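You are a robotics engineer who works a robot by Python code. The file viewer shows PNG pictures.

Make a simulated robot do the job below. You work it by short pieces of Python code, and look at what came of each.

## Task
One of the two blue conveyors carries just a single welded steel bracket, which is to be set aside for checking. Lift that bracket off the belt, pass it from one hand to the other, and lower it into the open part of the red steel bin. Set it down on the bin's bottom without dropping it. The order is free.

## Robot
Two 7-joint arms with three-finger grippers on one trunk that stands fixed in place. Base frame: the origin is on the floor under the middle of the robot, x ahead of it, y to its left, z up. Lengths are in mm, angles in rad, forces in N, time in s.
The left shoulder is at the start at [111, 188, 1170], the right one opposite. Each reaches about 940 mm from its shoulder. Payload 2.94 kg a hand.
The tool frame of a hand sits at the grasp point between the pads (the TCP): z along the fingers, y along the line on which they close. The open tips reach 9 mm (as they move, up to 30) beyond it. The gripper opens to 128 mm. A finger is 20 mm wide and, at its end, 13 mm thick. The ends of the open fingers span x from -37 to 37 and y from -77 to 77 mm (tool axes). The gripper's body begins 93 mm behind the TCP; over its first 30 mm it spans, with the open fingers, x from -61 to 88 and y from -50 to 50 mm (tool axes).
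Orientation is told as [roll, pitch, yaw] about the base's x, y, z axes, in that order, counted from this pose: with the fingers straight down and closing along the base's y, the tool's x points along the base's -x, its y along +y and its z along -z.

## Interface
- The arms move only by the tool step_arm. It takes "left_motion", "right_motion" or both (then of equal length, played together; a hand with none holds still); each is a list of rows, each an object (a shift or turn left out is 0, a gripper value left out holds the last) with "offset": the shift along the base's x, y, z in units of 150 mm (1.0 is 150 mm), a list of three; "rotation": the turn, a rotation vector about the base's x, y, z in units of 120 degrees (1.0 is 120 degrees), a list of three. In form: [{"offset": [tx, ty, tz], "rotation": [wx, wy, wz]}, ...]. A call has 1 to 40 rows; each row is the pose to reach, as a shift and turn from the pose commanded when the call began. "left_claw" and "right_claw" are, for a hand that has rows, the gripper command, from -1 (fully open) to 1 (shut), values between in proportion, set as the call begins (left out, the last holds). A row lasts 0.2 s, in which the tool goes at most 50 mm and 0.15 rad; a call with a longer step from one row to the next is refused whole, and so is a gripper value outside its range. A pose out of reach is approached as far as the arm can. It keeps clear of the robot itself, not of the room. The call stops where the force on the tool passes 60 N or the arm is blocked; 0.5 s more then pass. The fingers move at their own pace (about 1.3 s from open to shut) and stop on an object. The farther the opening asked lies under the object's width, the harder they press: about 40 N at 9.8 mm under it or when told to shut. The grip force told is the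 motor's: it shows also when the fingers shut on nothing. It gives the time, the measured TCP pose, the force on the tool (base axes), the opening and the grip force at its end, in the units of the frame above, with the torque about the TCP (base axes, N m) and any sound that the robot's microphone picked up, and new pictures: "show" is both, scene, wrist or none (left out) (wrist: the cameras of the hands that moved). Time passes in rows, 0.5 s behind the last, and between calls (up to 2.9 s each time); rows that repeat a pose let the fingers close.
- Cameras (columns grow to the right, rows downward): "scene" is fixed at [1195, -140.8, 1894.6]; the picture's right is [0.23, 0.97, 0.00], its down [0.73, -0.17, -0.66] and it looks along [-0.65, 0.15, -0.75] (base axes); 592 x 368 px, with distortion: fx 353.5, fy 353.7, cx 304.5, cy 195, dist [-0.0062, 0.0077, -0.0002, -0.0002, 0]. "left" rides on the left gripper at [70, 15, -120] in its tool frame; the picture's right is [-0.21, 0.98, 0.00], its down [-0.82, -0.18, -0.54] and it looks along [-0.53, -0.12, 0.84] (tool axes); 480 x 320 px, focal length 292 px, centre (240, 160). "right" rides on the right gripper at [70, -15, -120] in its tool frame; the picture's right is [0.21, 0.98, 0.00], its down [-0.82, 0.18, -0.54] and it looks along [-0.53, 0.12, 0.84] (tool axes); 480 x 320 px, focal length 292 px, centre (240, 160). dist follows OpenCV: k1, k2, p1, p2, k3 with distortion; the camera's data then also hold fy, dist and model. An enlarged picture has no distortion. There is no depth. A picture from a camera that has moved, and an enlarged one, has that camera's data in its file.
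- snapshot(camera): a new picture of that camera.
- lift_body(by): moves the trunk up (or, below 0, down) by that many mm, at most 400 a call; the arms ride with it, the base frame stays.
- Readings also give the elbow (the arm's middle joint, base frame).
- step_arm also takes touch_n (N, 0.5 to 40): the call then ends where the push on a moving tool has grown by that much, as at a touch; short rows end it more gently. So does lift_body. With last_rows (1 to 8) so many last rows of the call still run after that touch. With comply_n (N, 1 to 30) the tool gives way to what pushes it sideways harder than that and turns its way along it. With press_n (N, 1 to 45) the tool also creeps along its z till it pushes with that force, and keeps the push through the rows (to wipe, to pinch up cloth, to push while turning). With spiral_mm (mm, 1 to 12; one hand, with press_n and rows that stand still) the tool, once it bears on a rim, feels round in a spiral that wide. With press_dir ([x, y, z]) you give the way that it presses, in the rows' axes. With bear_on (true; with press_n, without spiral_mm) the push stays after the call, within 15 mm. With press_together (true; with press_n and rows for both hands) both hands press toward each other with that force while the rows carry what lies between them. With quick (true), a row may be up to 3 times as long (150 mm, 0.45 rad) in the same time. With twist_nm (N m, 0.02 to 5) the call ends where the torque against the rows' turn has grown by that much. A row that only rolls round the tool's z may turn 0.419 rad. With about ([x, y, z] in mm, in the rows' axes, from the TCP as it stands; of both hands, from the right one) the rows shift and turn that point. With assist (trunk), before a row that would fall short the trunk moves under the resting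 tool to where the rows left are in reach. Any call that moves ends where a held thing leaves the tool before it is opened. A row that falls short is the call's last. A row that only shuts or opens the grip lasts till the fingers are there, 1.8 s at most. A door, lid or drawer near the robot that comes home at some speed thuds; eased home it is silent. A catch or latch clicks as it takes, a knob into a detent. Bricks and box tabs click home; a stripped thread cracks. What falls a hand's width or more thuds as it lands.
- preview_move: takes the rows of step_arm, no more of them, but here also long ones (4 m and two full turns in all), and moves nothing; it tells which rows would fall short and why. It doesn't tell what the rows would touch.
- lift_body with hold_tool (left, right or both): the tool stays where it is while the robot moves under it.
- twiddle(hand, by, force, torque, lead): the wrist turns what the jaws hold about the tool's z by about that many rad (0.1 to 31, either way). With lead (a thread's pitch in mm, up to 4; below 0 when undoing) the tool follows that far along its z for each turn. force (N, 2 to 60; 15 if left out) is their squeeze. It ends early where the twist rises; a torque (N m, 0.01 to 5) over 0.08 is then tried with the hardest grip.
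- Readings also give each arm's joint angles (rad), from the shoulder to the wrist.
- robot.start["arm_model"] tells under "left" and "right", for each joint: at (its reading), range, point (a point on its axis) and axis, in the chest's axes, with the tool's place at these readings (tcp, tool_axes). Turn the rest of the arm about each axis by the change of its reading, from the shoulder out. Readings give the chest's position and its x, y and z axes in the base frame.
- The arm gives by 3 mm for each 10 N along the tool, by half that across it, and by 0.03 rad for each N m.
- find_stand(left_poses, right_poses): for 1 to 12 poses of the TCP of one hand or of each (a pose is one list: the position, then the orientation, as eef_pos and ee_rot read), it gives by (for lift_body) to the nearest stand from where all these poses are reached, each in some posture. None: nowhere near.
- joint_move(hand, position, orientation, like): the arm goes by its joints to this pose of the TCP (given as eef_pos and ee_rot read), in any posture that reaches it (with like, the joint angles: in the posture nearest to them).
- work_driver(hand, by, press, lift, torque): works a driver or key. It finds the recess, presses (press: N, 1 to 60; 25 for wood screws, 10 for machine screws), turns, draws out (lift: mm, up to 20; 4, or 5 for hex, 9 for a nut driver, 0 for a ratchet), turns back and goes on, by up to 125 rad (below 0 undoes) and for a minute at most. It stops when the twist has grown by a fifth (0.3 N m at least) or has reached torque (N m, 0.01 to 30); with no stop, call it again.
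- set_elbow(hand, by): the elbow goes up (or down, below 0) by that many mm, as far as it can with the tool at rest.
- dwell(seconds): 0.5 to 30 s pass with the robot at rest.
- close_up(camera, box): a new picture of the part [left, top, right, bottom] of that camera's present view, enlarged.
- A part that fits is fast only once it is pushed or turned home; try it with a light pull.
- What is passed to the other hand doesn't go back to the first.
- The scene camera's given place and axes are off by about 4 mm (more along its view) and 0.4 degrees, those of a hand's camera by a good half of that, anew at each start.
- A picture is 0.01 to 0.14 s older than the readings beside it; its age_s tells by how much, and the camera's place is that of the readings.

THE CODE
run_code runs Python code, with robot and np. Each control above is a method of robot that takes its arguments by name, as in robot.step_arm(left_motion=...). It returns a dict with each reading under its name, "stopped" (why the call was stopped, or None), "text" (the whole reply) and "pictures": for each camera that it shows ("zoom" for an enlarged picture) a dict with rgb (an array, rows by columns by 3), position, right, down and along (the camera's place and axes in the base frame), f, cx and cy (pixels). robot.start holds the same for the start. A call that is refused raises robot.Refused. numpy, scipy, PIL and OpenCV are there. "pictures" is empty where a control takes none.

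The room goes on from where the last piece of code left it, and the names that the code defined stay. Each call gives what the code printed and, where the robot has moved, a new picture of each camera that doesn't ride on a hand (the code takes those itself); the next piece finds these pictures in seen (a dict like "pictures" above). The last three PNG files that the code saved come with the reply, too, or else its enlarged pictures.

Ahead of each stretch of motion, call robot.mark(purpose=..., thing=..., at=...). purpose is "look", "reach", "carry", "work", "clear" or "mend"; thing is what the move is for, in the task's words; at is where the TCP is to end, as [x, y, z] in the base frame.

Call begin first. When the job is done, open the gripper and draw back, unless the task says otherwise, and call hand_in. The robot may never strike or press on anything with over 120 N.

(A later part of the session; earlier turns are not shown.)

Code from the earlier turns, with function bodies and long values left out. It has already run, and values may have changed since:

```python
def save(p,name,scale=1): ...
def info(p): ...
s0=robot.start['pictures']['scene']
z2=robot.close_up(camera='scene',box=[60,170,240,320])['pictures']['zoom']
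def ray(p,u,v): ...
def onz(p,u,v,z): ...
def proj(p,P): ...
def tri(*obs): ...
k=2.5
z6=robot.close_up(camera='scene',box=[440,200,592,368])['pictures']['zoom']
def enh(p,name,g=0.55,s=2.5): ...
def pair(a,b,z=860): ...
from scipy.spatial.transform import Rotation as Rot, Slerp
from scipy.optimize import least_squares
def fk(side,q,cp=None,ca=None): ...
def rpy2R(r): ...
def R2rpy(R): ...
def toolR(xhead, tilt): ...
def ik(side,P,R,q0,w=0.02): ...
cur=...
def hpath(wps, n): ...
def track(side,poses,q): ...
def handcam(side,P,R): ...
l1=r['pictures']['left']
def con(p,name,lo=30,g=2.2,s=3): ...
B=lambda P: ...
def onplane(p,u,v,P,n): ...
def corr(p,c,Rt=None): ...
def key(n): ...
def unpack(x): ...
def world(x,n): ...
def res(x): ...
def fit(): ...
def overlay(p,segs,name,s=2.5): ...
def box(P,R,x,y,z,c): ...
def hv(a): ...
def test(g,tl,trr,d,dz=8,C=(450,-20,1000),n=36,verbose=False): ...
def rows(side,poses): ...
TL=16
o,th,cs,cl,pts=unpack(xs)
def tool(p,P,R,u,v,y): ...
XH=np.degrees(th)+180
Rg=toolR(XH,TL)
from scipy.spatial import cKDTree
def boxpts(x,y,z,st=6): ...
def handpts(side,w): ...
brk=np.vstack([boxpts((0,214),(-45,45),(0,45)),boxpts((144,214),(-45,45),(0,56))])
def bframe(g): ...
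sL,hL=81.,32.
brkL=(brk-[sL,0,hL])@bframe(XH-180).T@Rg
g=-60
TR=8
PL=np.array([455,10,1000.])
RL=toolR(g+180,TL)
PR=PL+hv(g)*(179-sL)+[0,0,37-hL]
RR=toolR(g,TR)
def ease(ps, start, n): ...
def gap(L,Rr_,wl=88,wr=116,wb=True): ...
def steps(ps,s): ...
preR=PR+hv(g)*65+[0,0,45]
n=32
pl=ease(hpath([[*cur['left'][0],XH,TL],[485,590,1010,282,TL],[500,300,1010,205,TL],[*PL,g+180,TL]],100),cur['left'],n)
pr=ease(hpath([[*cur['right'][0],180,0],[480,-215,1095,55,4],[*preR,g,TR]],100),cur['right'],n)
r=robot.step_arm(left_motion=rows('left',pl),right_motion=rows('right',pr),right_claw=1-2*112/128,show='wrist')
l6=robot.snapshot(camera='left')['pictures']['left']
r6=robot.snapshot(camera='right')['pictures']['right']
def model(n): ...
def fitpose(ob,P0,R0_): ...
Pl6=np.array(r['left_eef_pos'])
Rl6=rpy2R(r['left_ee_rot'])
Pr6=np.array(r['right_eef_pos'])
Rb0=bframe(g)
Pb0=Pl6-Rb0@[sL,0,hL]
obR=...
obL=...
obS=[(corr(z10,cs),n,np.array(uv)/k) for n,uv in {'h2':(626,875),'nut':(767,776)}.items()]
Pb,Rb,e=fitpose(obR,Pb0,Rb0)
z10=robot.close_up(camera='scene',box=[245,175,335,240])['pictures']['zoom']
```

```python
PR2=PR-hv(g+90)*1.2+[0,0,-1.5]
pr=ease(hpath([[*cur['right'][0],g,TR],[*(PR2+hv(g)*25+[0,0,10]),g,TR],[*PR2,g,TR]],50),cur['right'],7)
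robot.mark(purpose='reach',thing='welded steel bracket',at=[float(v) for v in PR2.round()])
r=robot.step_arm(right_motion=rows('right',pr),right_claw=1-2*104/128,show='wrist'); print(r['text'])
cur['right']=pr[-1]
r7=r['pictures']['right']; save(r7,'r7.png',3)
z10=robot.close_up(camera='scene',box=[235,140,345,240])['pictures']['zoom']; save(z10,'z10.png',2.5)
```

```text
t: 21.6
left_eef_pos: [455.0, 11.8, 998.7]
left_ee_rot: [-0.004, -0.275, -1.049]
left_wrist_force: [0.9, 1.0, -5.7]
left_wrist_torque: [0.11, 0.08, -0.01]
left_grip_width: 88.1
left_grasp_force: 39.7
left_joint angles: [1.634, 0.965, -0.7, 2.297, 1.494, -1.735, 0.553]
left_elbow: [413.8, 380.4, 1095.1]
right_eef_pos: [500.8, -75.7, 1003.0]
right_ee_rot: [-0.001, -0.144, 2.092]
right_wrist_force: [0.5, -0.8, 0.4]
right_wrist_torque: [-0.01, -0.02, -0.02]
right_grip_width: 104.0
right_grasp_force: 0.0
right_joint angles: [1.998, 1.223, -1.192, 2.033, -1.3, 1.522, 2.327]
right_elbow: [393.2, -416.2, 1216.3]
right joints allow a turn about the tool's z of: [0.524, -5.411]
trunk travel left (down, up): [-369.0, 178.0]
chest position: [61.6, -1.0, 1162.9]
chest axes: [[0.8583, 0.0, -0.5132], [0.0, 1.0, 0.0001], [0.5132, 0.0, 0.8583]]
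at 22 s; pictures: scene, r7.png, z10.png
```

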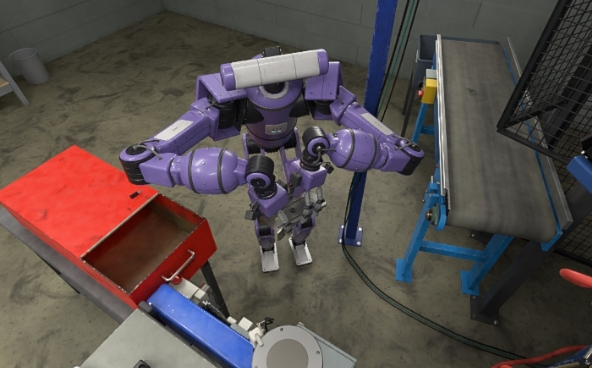

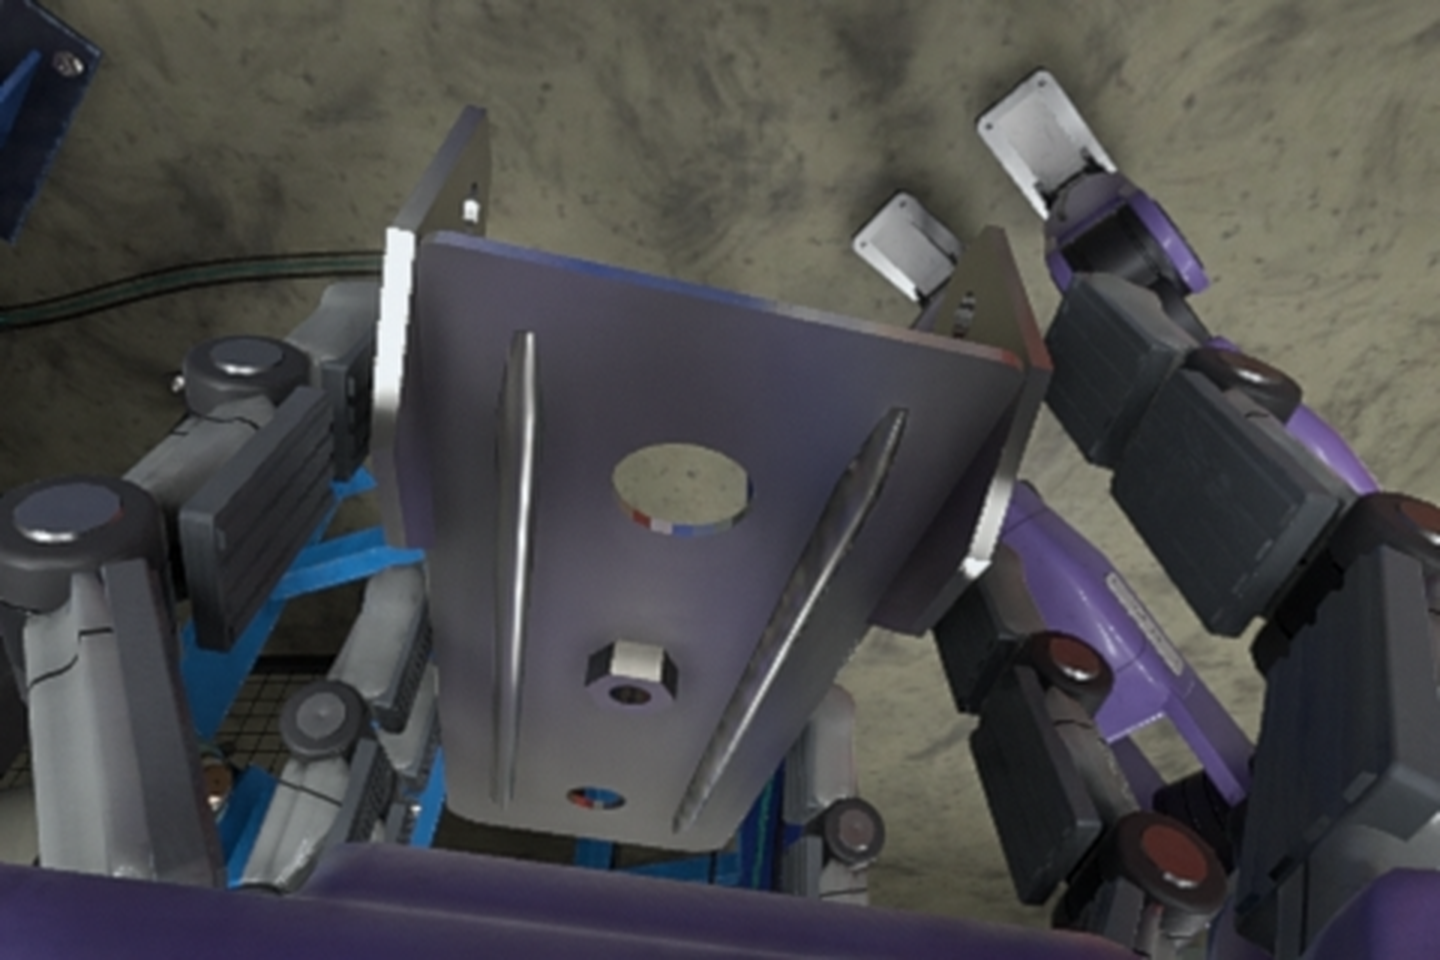

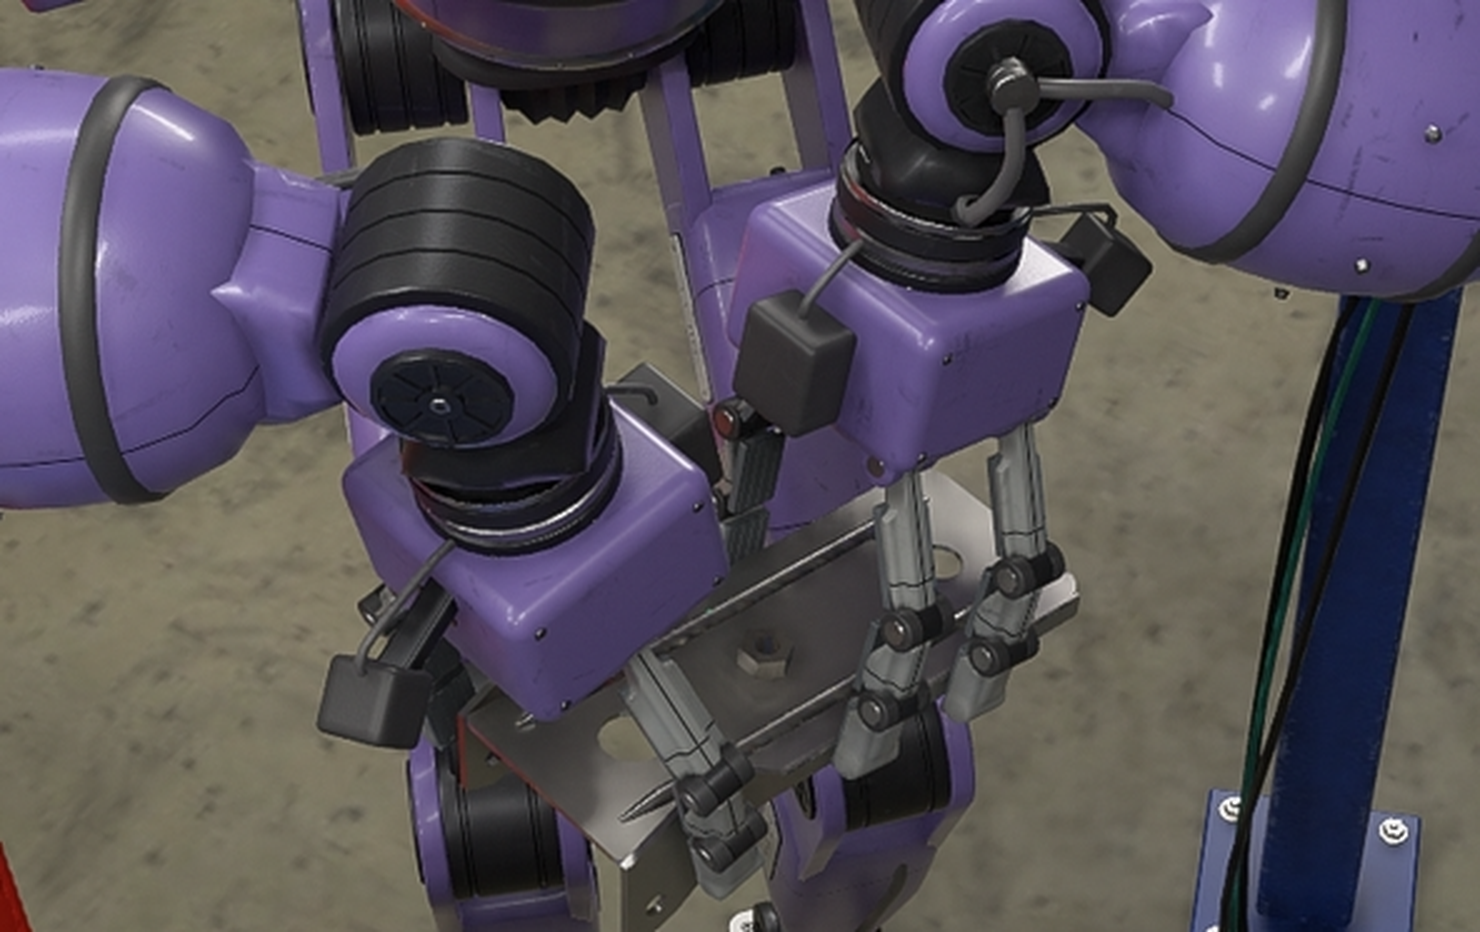

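```python
Pr7=np.array(r['right_eef_pos']);Rr7=rpy2R(r['right_ee_rot'])
obR=[(r7,n,np.array(uv)/3) for n,uv in {'h2':(683,490),'h1':(595,798),'nut':(630,694),'ribLf':(525,333),'ribRf':(900,410),'ribLn':(503,806),'ribRn':(678,831)}.items()]
Pb,Rb,e=fitpose(obR,Pb0,Rb0)
print(e,'rot',np.degrees(Rot.from_matrix(Rb0.T@Rb).as_rotvec()),'right tcp',Rb.T@(Pr7-Pb),'left tcp',Rb.T@(Pl6-Pb))
def toolr(u,v,y): return Rr7.T@(onplane(r7,u/3,v/3,Pr7+Rr7[:,1]*y,Rr7[:,1])-Pr7)
for u,v,y in [(1075,285,52),(1040,390,52),(1100,462,52),(962,710,52),(345,478,-52),(220,645,-52),(1220,632,52),(1030,902,52)]: print(toolr(u,v,y))
for n,uv in {'h2':((683,490),(796,739)),'nut':((630,694),(745,590)),'h1':((595,798),(603,80)),'ribLf':((525,333),(927,790)),'ribRf':((900,410),(711,821))}.items():
    Xx,e=tri((r7,*(np.array(uv[0])/3)),(l6,*(np.array(uv[1])/3)));print(n,Rr7.T@(Xx-Pr7),Rl6.T@(Xx-Pl6),e)
```

```text
1.8714746656216679 rot [-0.416 -0.8   -0.141] right tcp [187.545  -3.892  39.512] left tcp [88.893 -0.072 36.518]
[34.572 52.    17.733]
[17.288 52.    13.321]
[ 18.903  52.    -12.524]
[-34.919  52.    -11.082]
[ -3.403 -52.    -17.78 ]
[ -0.923 -52.    -53.296]
[ 19.055  52.    -48.205]
[-32.622  52.    -48.453]
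h2 [-6.103 -2.869 -1.61 ] [-91.134  -0.857  18.768] [1.7, 1.7]
nut [-65.496  -2.554   9.143] [-32.533  -1.215   4.311] [1.9, 1.9]
h1 [-147.015   -2.172   44.05 ] [56.134 -1.6    2.856] [2.3, 2.3]
ribLf [ 20.393 -30.202 -11.074] [-119.185   26.482   20.875] [0.6, 0.6]
ribRf [ 19.603  23.591 -11.124] [-118.483  -27.312   20.67 ] [1.8, 1.8]
at 22 s; pictures: none, as the robot has not moved
```

```python
P=cur['right'][0]+hv(g+90)*2.5
pr=[(P,RR)]*4
robot.mark(purpose='reach',thing='welded steel bracket',at=[float(v) for v in P.round()])
r=robot.step_arm(right_motion=rows('right',pr),right_claw=1,show='wrist'); print(r['text'])
cur['right']=pr[-1]
r8=r['pictures']['right']; save(r8,'r8.png',3)
z10=robot.close_up(camera='scene',box=[235,140,345,240])['pictures']['zoom']; save(z10,'z10.png',2.5)
lb=robot.close_up(camera='left',box=[0,170,230,320])['pictures']['zoom']; enh(lb,'lb.png',g=0.7,s=3)
Rl8=rpy2R(r['left_ee_rot'])
```

```text
t: 22.9
left_eef_pos: [454.9, 11.9, 998.5]
left_ee_rot: [-0.005, -0.276, -1.051]
left_wrist_force: [-1.5, 0.2, -4.8]
left_mean force: [-0.56, 0.02, -4.59]
left_wrist_torque: [0.05, 0.08, -0.04]
left_grip_width: 88.1
left_grasp_force: 40.0
left_joint angles: [1.634, 0.965, -0.7, 2.297, 1.496, -1.737, 0.553]
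left_elbow: [413.8, 380.4, 1095.1]
right_eef_pos: [504.2, -73.7, 1003.8]
right_ee_rot: [-0.003, -0.144, 2.092]
right_wrist_force: [-0.3, 0.6, -0.2]
right_mean force: [0.88, -0.17, 0.32]
right_wrist_torque: [0.11, 0.03, 0.04]
right_grip_width: 88.8
right_grasp_force: 39.4
right_joint angles: [1.998, 1.216, -1.192, 2.023, -1.302, 1.522, 2.323]
right_elbow: [391.8, -415.6, 1214.8]
right joints allow a turn about the tool's z of: [0.698, -5.411]
trunk travel left (down, up): [-369.0, 178.0]
chest position: [61.7, -0.9, 1162.9]
chest axes: [[0.8582, 0.0, -0.5133], [0.0, 1.0, 0.0], [0.5133, 0.0, 0.8582]]
at 23 s; pictures: scene, r8.png, z10.png, lb.png
```

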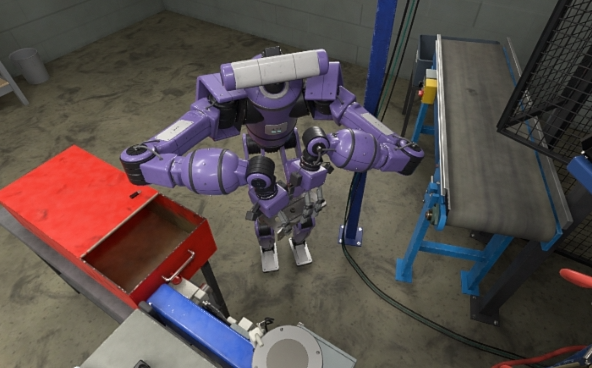

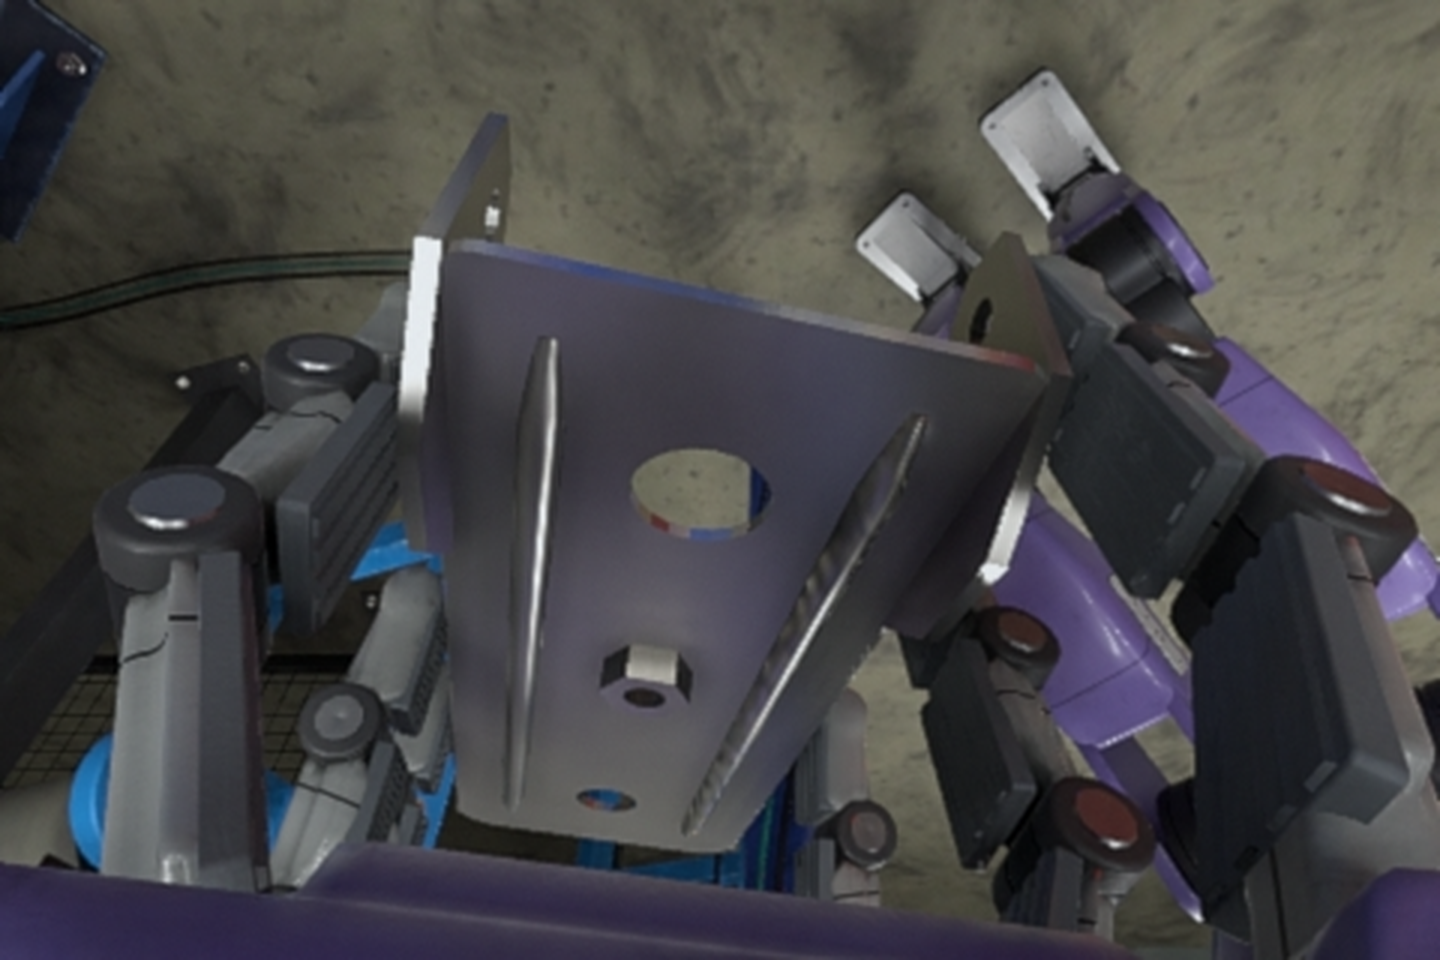

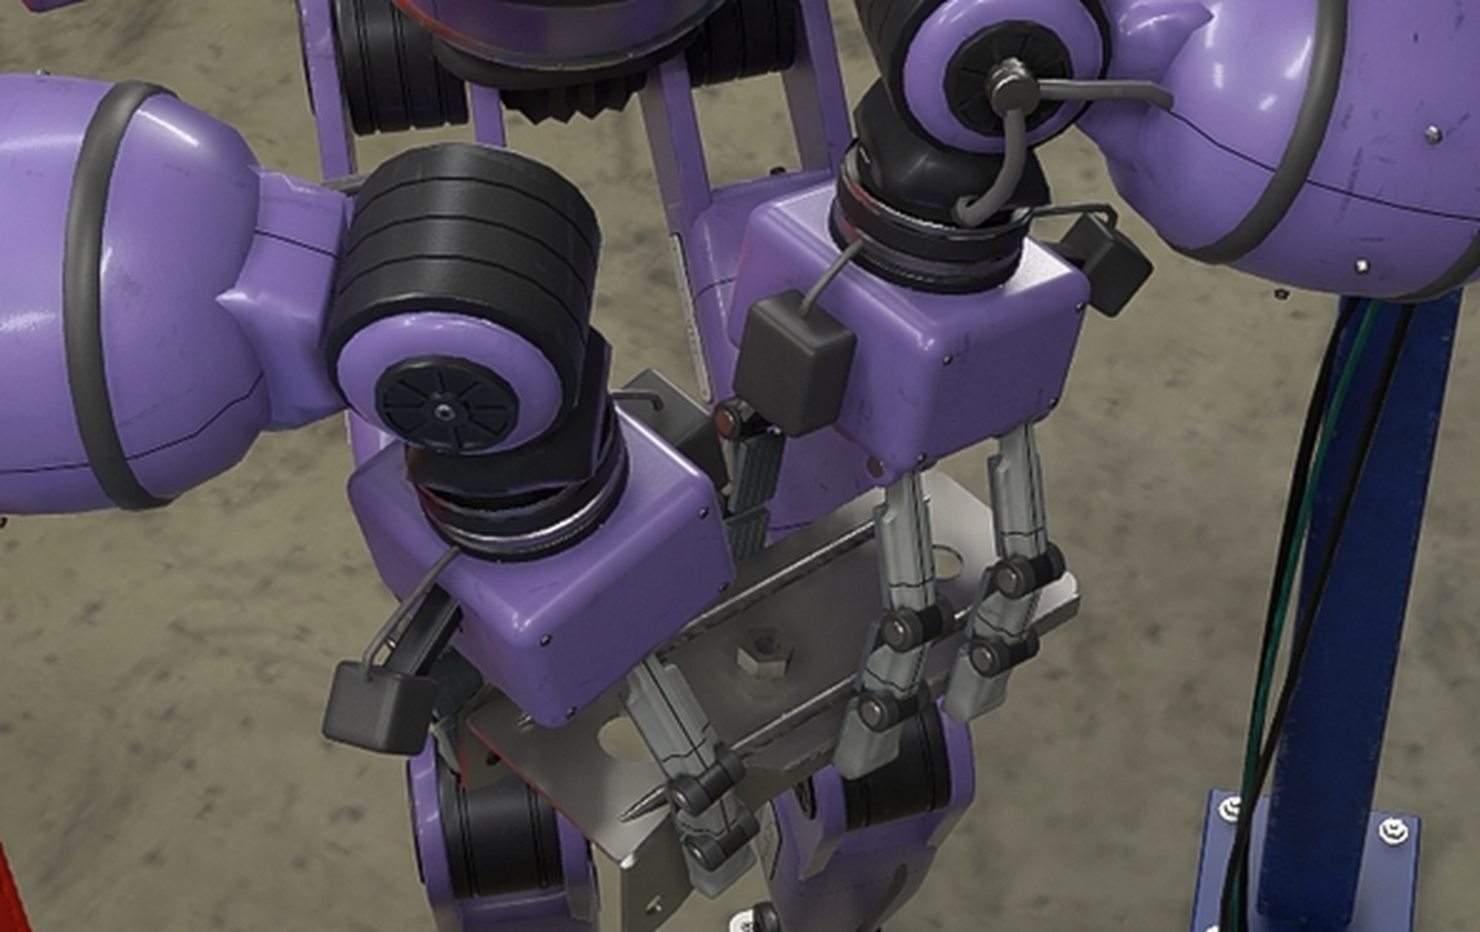

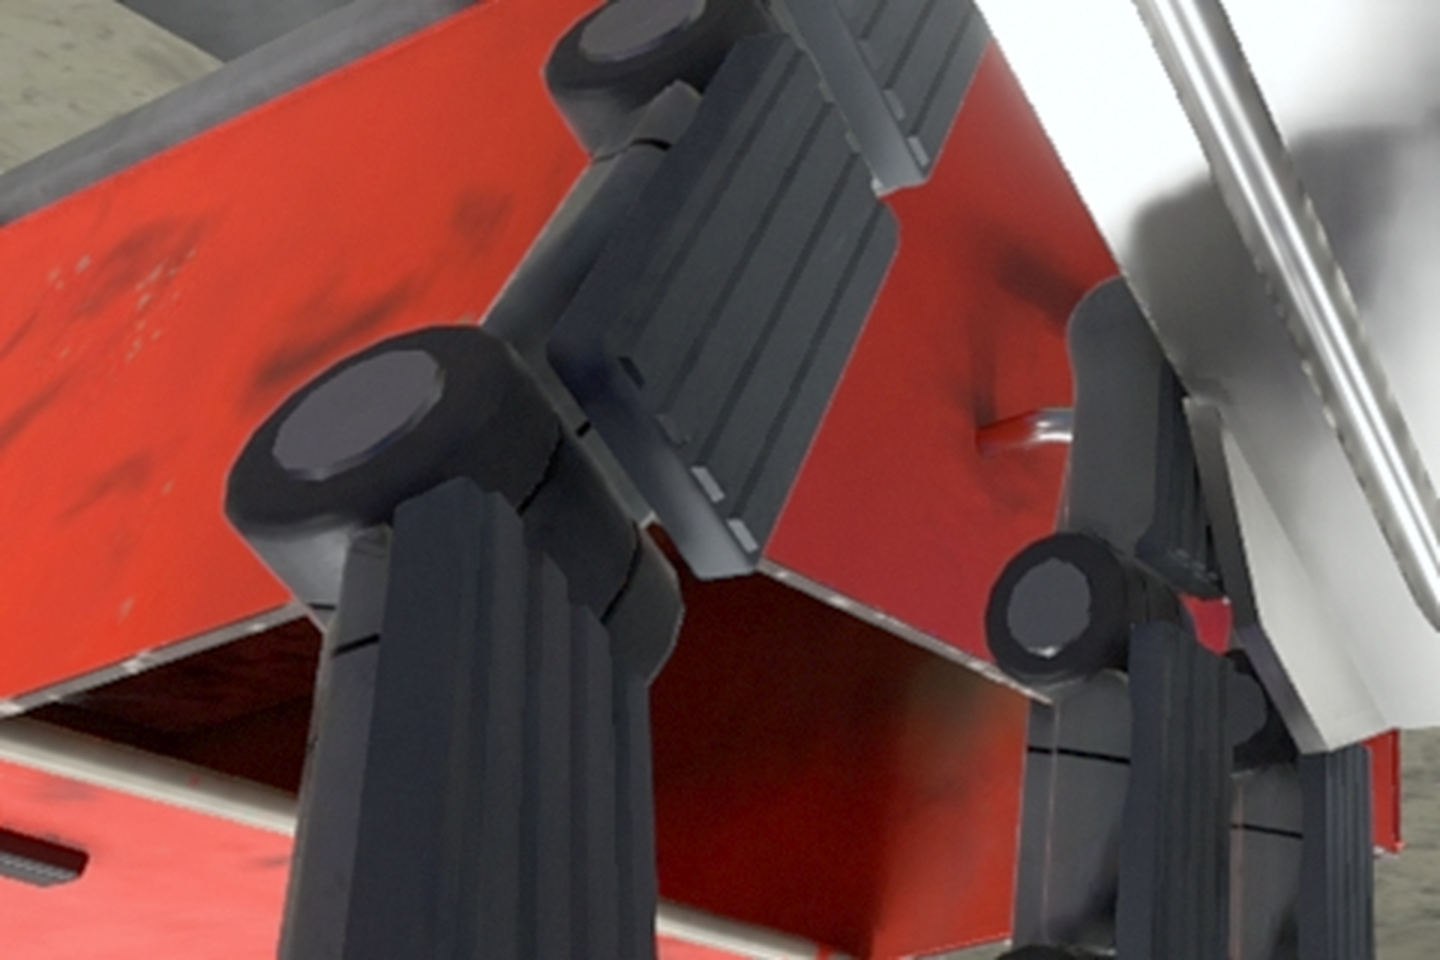

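```python
P0=cur['left'][0]
end=P0+hv(120)*70+[10,90,95]
pl=[cur['left']]*3+ease(hpath([[*P0,120,TL],[*(P0+hv(120)*30+[0,0,50]),120,TL],[*end,120,TL]],50),cur['left'],8)
print(steps(pl,cur['left']),end)
print(robot.preview_move(left_motion=rows('left',pl))['text'])
robot.mark(purpose='clear',thing='welded steel bracket',at=[float(v) for v in end.round()])
r=robot.step_arm(left_motion=rows('left',[cur['left']]+pl),left_claw=-1); print(r['text'])
cur['left']=pl[-1]
r9=robot.snapshot(camera='right')['pictures']['right']; save(r9,'r9.png',3)
l9=robot.snapshot(camera='left')['pictures']['left']; save(l9,'l9.png',3);Rl9=rpy2R(r['left_ee_rot'])
```

```text
(np.float64(35.38300571533032), 6.934464206015733e-17) [ 430.     160.622 1095.   ]
every row is in reach
t: 26.4
left_eef_pos: [431.9, 161.2, 1095.7]
left_ee_rot: [-0.005, -0.279, -1.049]
left_wrist_force: [0.2, -0.3, -0.4]
left_wrist_torque: [0.01, 0.0, -0.02]
left_grip_width: 127.6
left_grasp_force: 0.1
left_joint angles: [1.503, 1.489, -0.312, 2.323, 1.943, -1.698, 0.246]
left_elbow: [293.7, 506.1, 1179.8]
right_eef_pos: [504.1, -73.6, 1001.7]
right_ee_rot: [0.001, -0.132, 2.094]
right_wrist_force: [0.7, -0.1, -0.2]
right_wrist_torque: [-0.24, -0.12, 0.0]
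right_grip_width: 88.8
right_grasp_force: 39.4
right_joint angles: [2.007, 1.213, -1.196, 2.026, -1.309, 1.532, 2.334]
right_elbow: [395.5, -412.8, 1216.4]
left joints allow a turn about the tool's z of: [3.316, -1.396]
trunk travel left (down, up): [-369.0, 178.0]
chest position: [62.1, -0.5, 1161.4]
chest axes: [[0.857, 0.0001, -0.5153], [-0.0001, 1.0, 0.0001], [0.5153, 0.0, 0.857]]
at 26 s; pictures: scene, r9.png, l9.png
```

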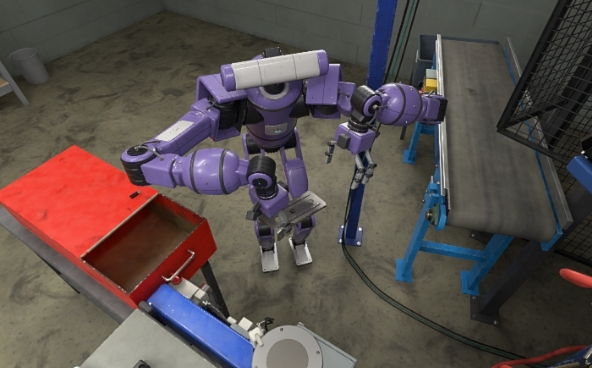

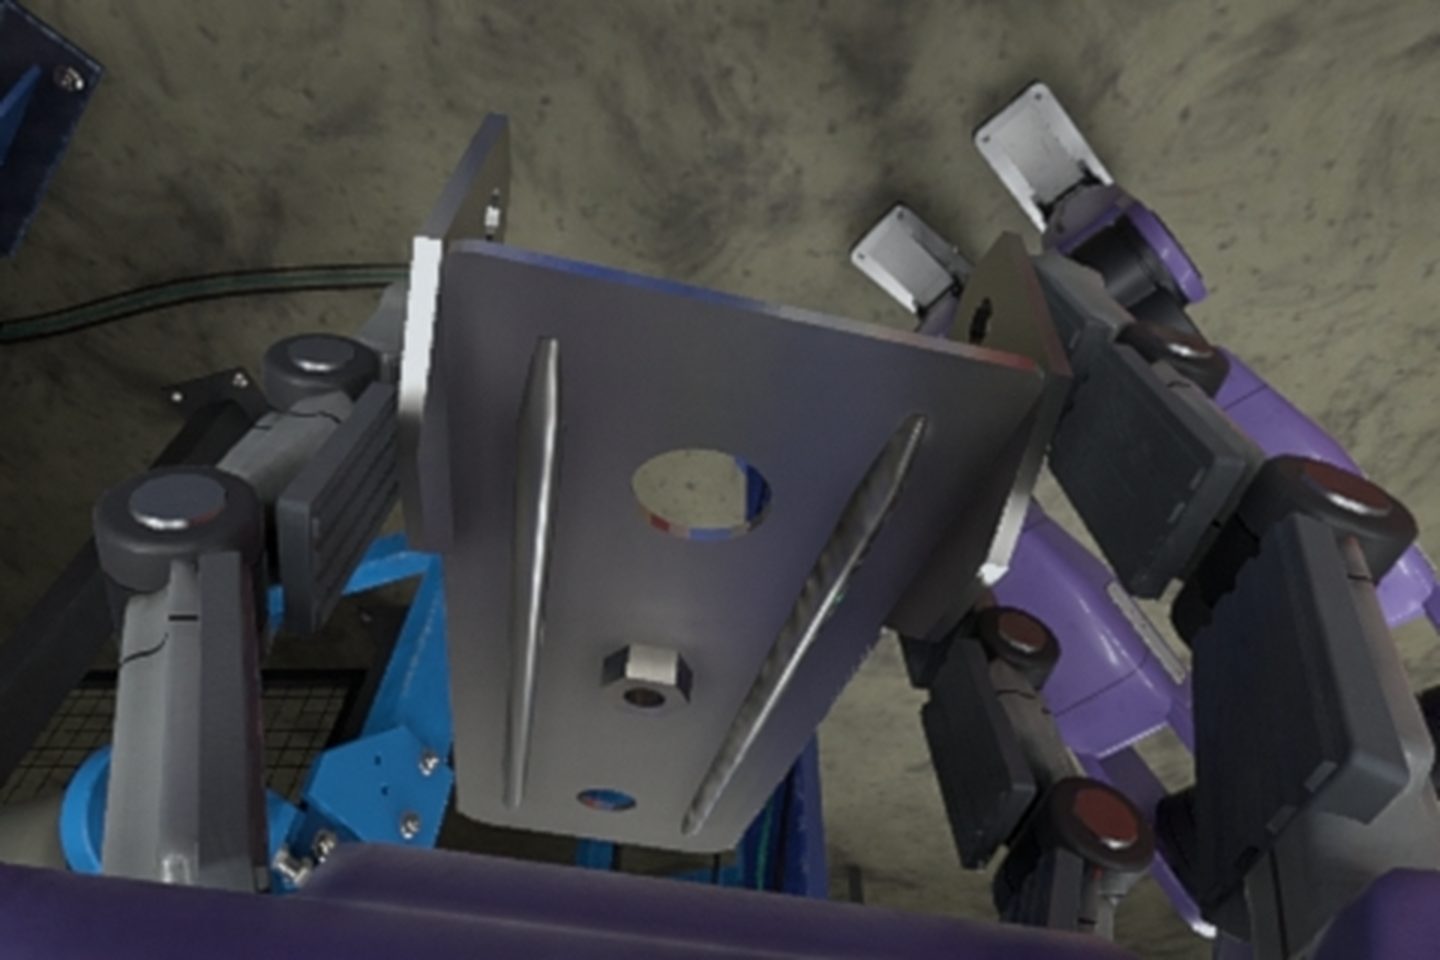

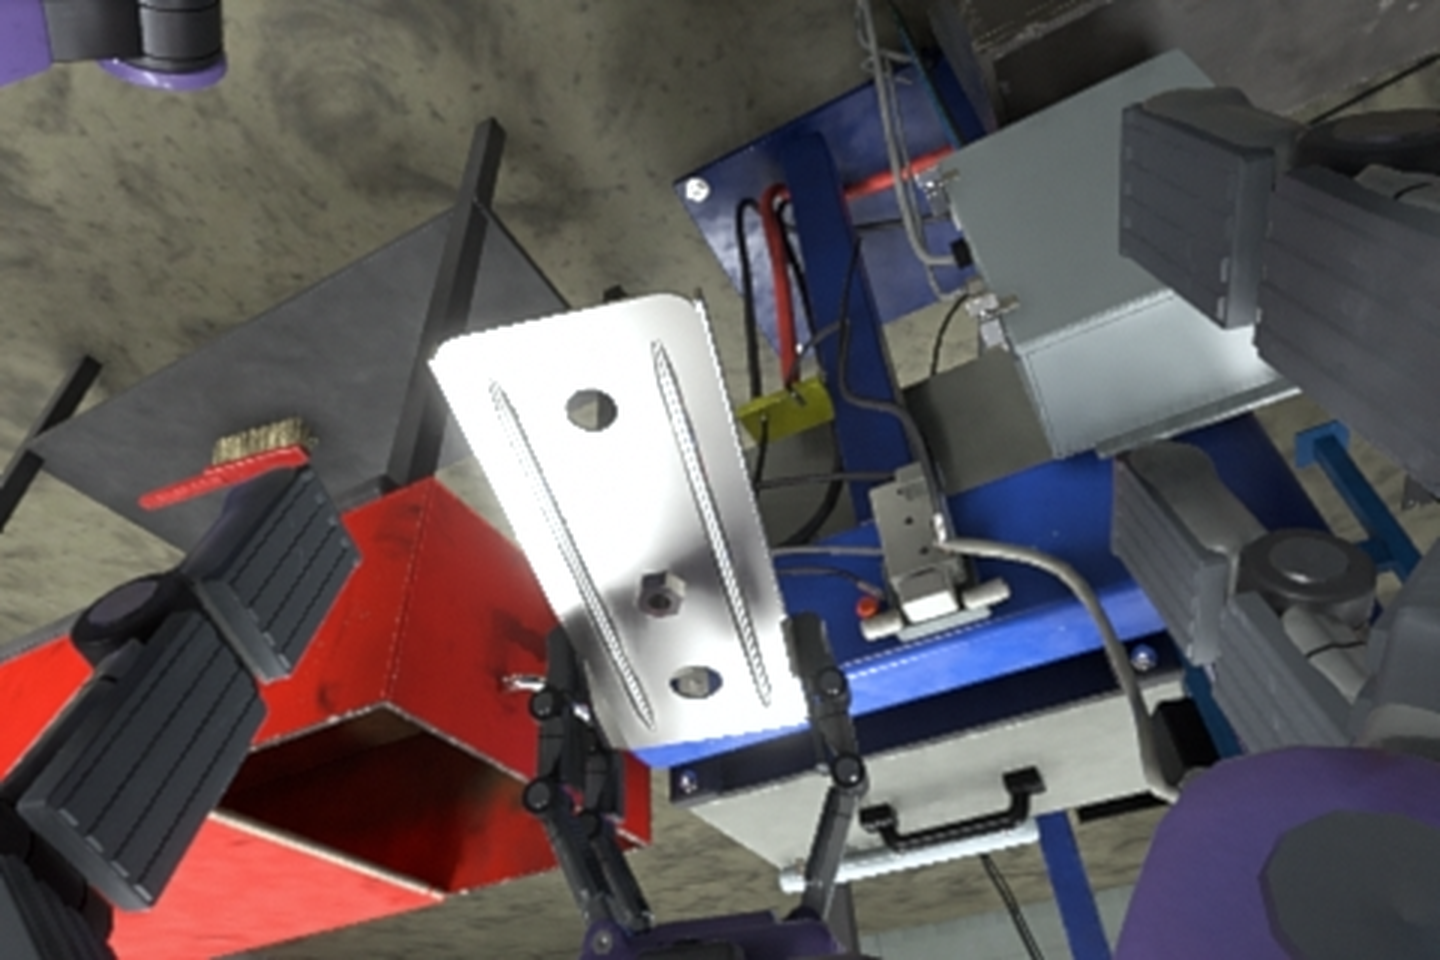

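```python
z2c=corr(z2,cs);l9c=corr(l9,cl,Rl9);l6c=corr(l6,cl,Rl6)
for nm,(S,L9,L6) in dict(raw=(z2,l9,l6),corr=(z2c,l9c,l6c)).items():
    print(nm)
    A=tri((S,1093/k,304/k),(L9,386/3,703/3));print('near',A)
    Bb=tri((S,1158/k,492/k),(L9,434/3,478/3));print('near bottom',Bb)
    C=tri((S,610/k,776/k),(L9,649/3,843/3),(L6,671/3,905/3));print('far',C)
    D=tri((S,312/k,548/k),(L9,447/3,893/3));print('lid far',D)
    print('handle',tri((S,982/k,503/k),(L9,503/3,682/3),(L6,473/3,708/3)))
    print('lid near',onz(S,795/k,150/k,A[0][2]))
    print('inner',[onz(S,u/k,v/k,(A[0][2]+C[0][2])/2) for u,v in [(795,150),(1080,305),(608,765),(315,550)]])
```

```text
raw
near (array([ 365.511, -303.632,  906.067]), [5.3, 5.3])
near bottom (array([ 365.168, -303.488,  709.422]), [5.0, 5.0])
far (array([ 602.684, -546.132,  901.321]), [3.8, 3.2, 0.9])
lid far (array([ 435.265, -707.798,  902.342]), [2.8, 2.8])
handle (array([ 441.237, -382.399,  843.116]), [6.2, 1.5, 4.7])
lid near [ 212.28  -470.421  906.067]
inner [array([ 209.922, -471.212,  903.694]), array([ 369.197, -309.196,  903.694]), array([ 601.905, -544.319,  903.694]), array([ 441.32 , -703.599,  903.694])]
corr
near (array([ 362.233, -314.256,  903.492]), [2.2, 2.2])
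near bottom (array([ 360.821, -314.374,  704.399]), [1.3, 1.3])
far (array([ 602.391, -556.274,  898.879]), [0.1, 1.9, 1.8])
lid far (array([ 432.352, -721.746,  899.752]), [0.5, 0.5])
handle (array([ 439.464, -392.676,  839.661]), [1.9, 0.9, 2.6])
lid near [ 203.712 -484.694  903.492]
inner [array([ 201.407, -485.488,  901.186]), array([ 362.133, -321.07 ,  901.186]), array([ 597.606, -556.844,  901.186]), array([ 435.768, -718.815,  901.186])]
at 26 s; pictures: none, as the robot has not moved
```

```python
BC=np.array([402,-515,0.]);GB=-45;TB=8.3
PB=BC+hv(GB)*35
pr=ease(hpath([[*cur['right'][0],g,TR],[465,-300,1015,-52,TB],[434,-500,1003,-45.5,TB],[PB[0],PB[1],968,GB,TB]],100),cur['right'],15)
print(steps(pr,cur['right']),PB)
dn=[(PB+[0,0,z],toolR(GB,TB)) for z in (920,880,840,800,770,745)]
print(robot.preview_move(right_motion=rows('right',pr+dn))['text'])
for t in track('right',pr+dn,r['right_joint angles'])[-7::2]: print(t)
robot.mark(purpose='carry',thing='welded steel bracket',at=[float(PB[0].round()),float(PB[1].round()),746])
r=robot.step_arm(right_motion=rows('right',pr)); print(r['text'])
cur['right']=pr[-1]
r10=robot.snapshot(camera='right')['pictures']['right']; save(r10,'r10.png',3)
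z11=robot.close_up(camera='scene',box=[60,170,240,320])['pictures']['zoom']; save(z11,'z11.png',2.5)
lb=robot.close_up(camera='left',box=[50,200,230,320])['pictures']['zoom']; enh(lb,'lb.png',g=0.7,s=3)
```

```text
(np.float64(38.96562726653741), 0.024773327010658194) [ 426.749 -539.749    0.   ]
every row is in reach
(array([ 1.693,  2.085, -1.407,  1.703, -1.146,  1.428,  0.773]), np.float64(7.806258492024488e-06), array([ 122.43 , -536.802, 1275.666]))
(array([ 1.601,  2.008, -1.533,  1.703, -1.163,  1.199,  0.757]), np.float64(2.25642706676904e-05), array([ 147.385, -539.519, 1260.849]))
(array([ 1.512,  1.895, -1.622,  1.65 , -1.166,  1.012,  0.74 ]), np.float64(2.1515302200332673e-05), array([ 179.877, -540.933, 1235.176]))
(array([ 1.447,  1.798, -1.667,  1.583, -1.154,  0.899,  0.72 ]), np.float64(1.6007382369569907e-05), array([ 204.366, -539.773, 1209.619]))
t: 30.0
left_eef_pos: [431.8, 161.4, 1095.7]
left_ee_rot: [-0.002, -0.278, -1.048]
left_wrist_force: [0.1, -0.5, 0.1]
left_wrist_torque: [-0.02, 0.0, 0.04]
left_grip_width: 127.6
left_grasp_force: 0.1
left_joint angles: [1.501, 1.489, -0.312, 2.325, 1.941, -1.696, 0.246]
left_elbow: [295.4, 505.4, 1181.0]
right_eef_pos: [425.7, -541.3, 967.1]
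right_ee_rot: [0.0, -0.137, 2.353]
right_wrist_force: [0.2, 0.2, -3.8]
right_wrist_torque: [-0.21, -0.21, 0.0]
right_grip_width: 88.8
right_grasp_force: 39.9
right_joint angles: [1.644, 2.096, -1.372, 1.717, -1.14, 1.407, 0.775]
right_elbow: [120.7, -537.6, 1277.5]
right joints allow a turn about the tool's z of: [2.269, -3.665]
trunk travel left (down, up): [-369.0, 178.0]
chest position: [63.1, -1.1, 1161.9]
chest axes: [[0.8576, 0.0001, -0.5144], [0.0, 1.0, 0.0002], [0.5144, -0.0002, 0.8576]]
at 30 s; pictures: scene, r10.png, z11.png, lb.png
```

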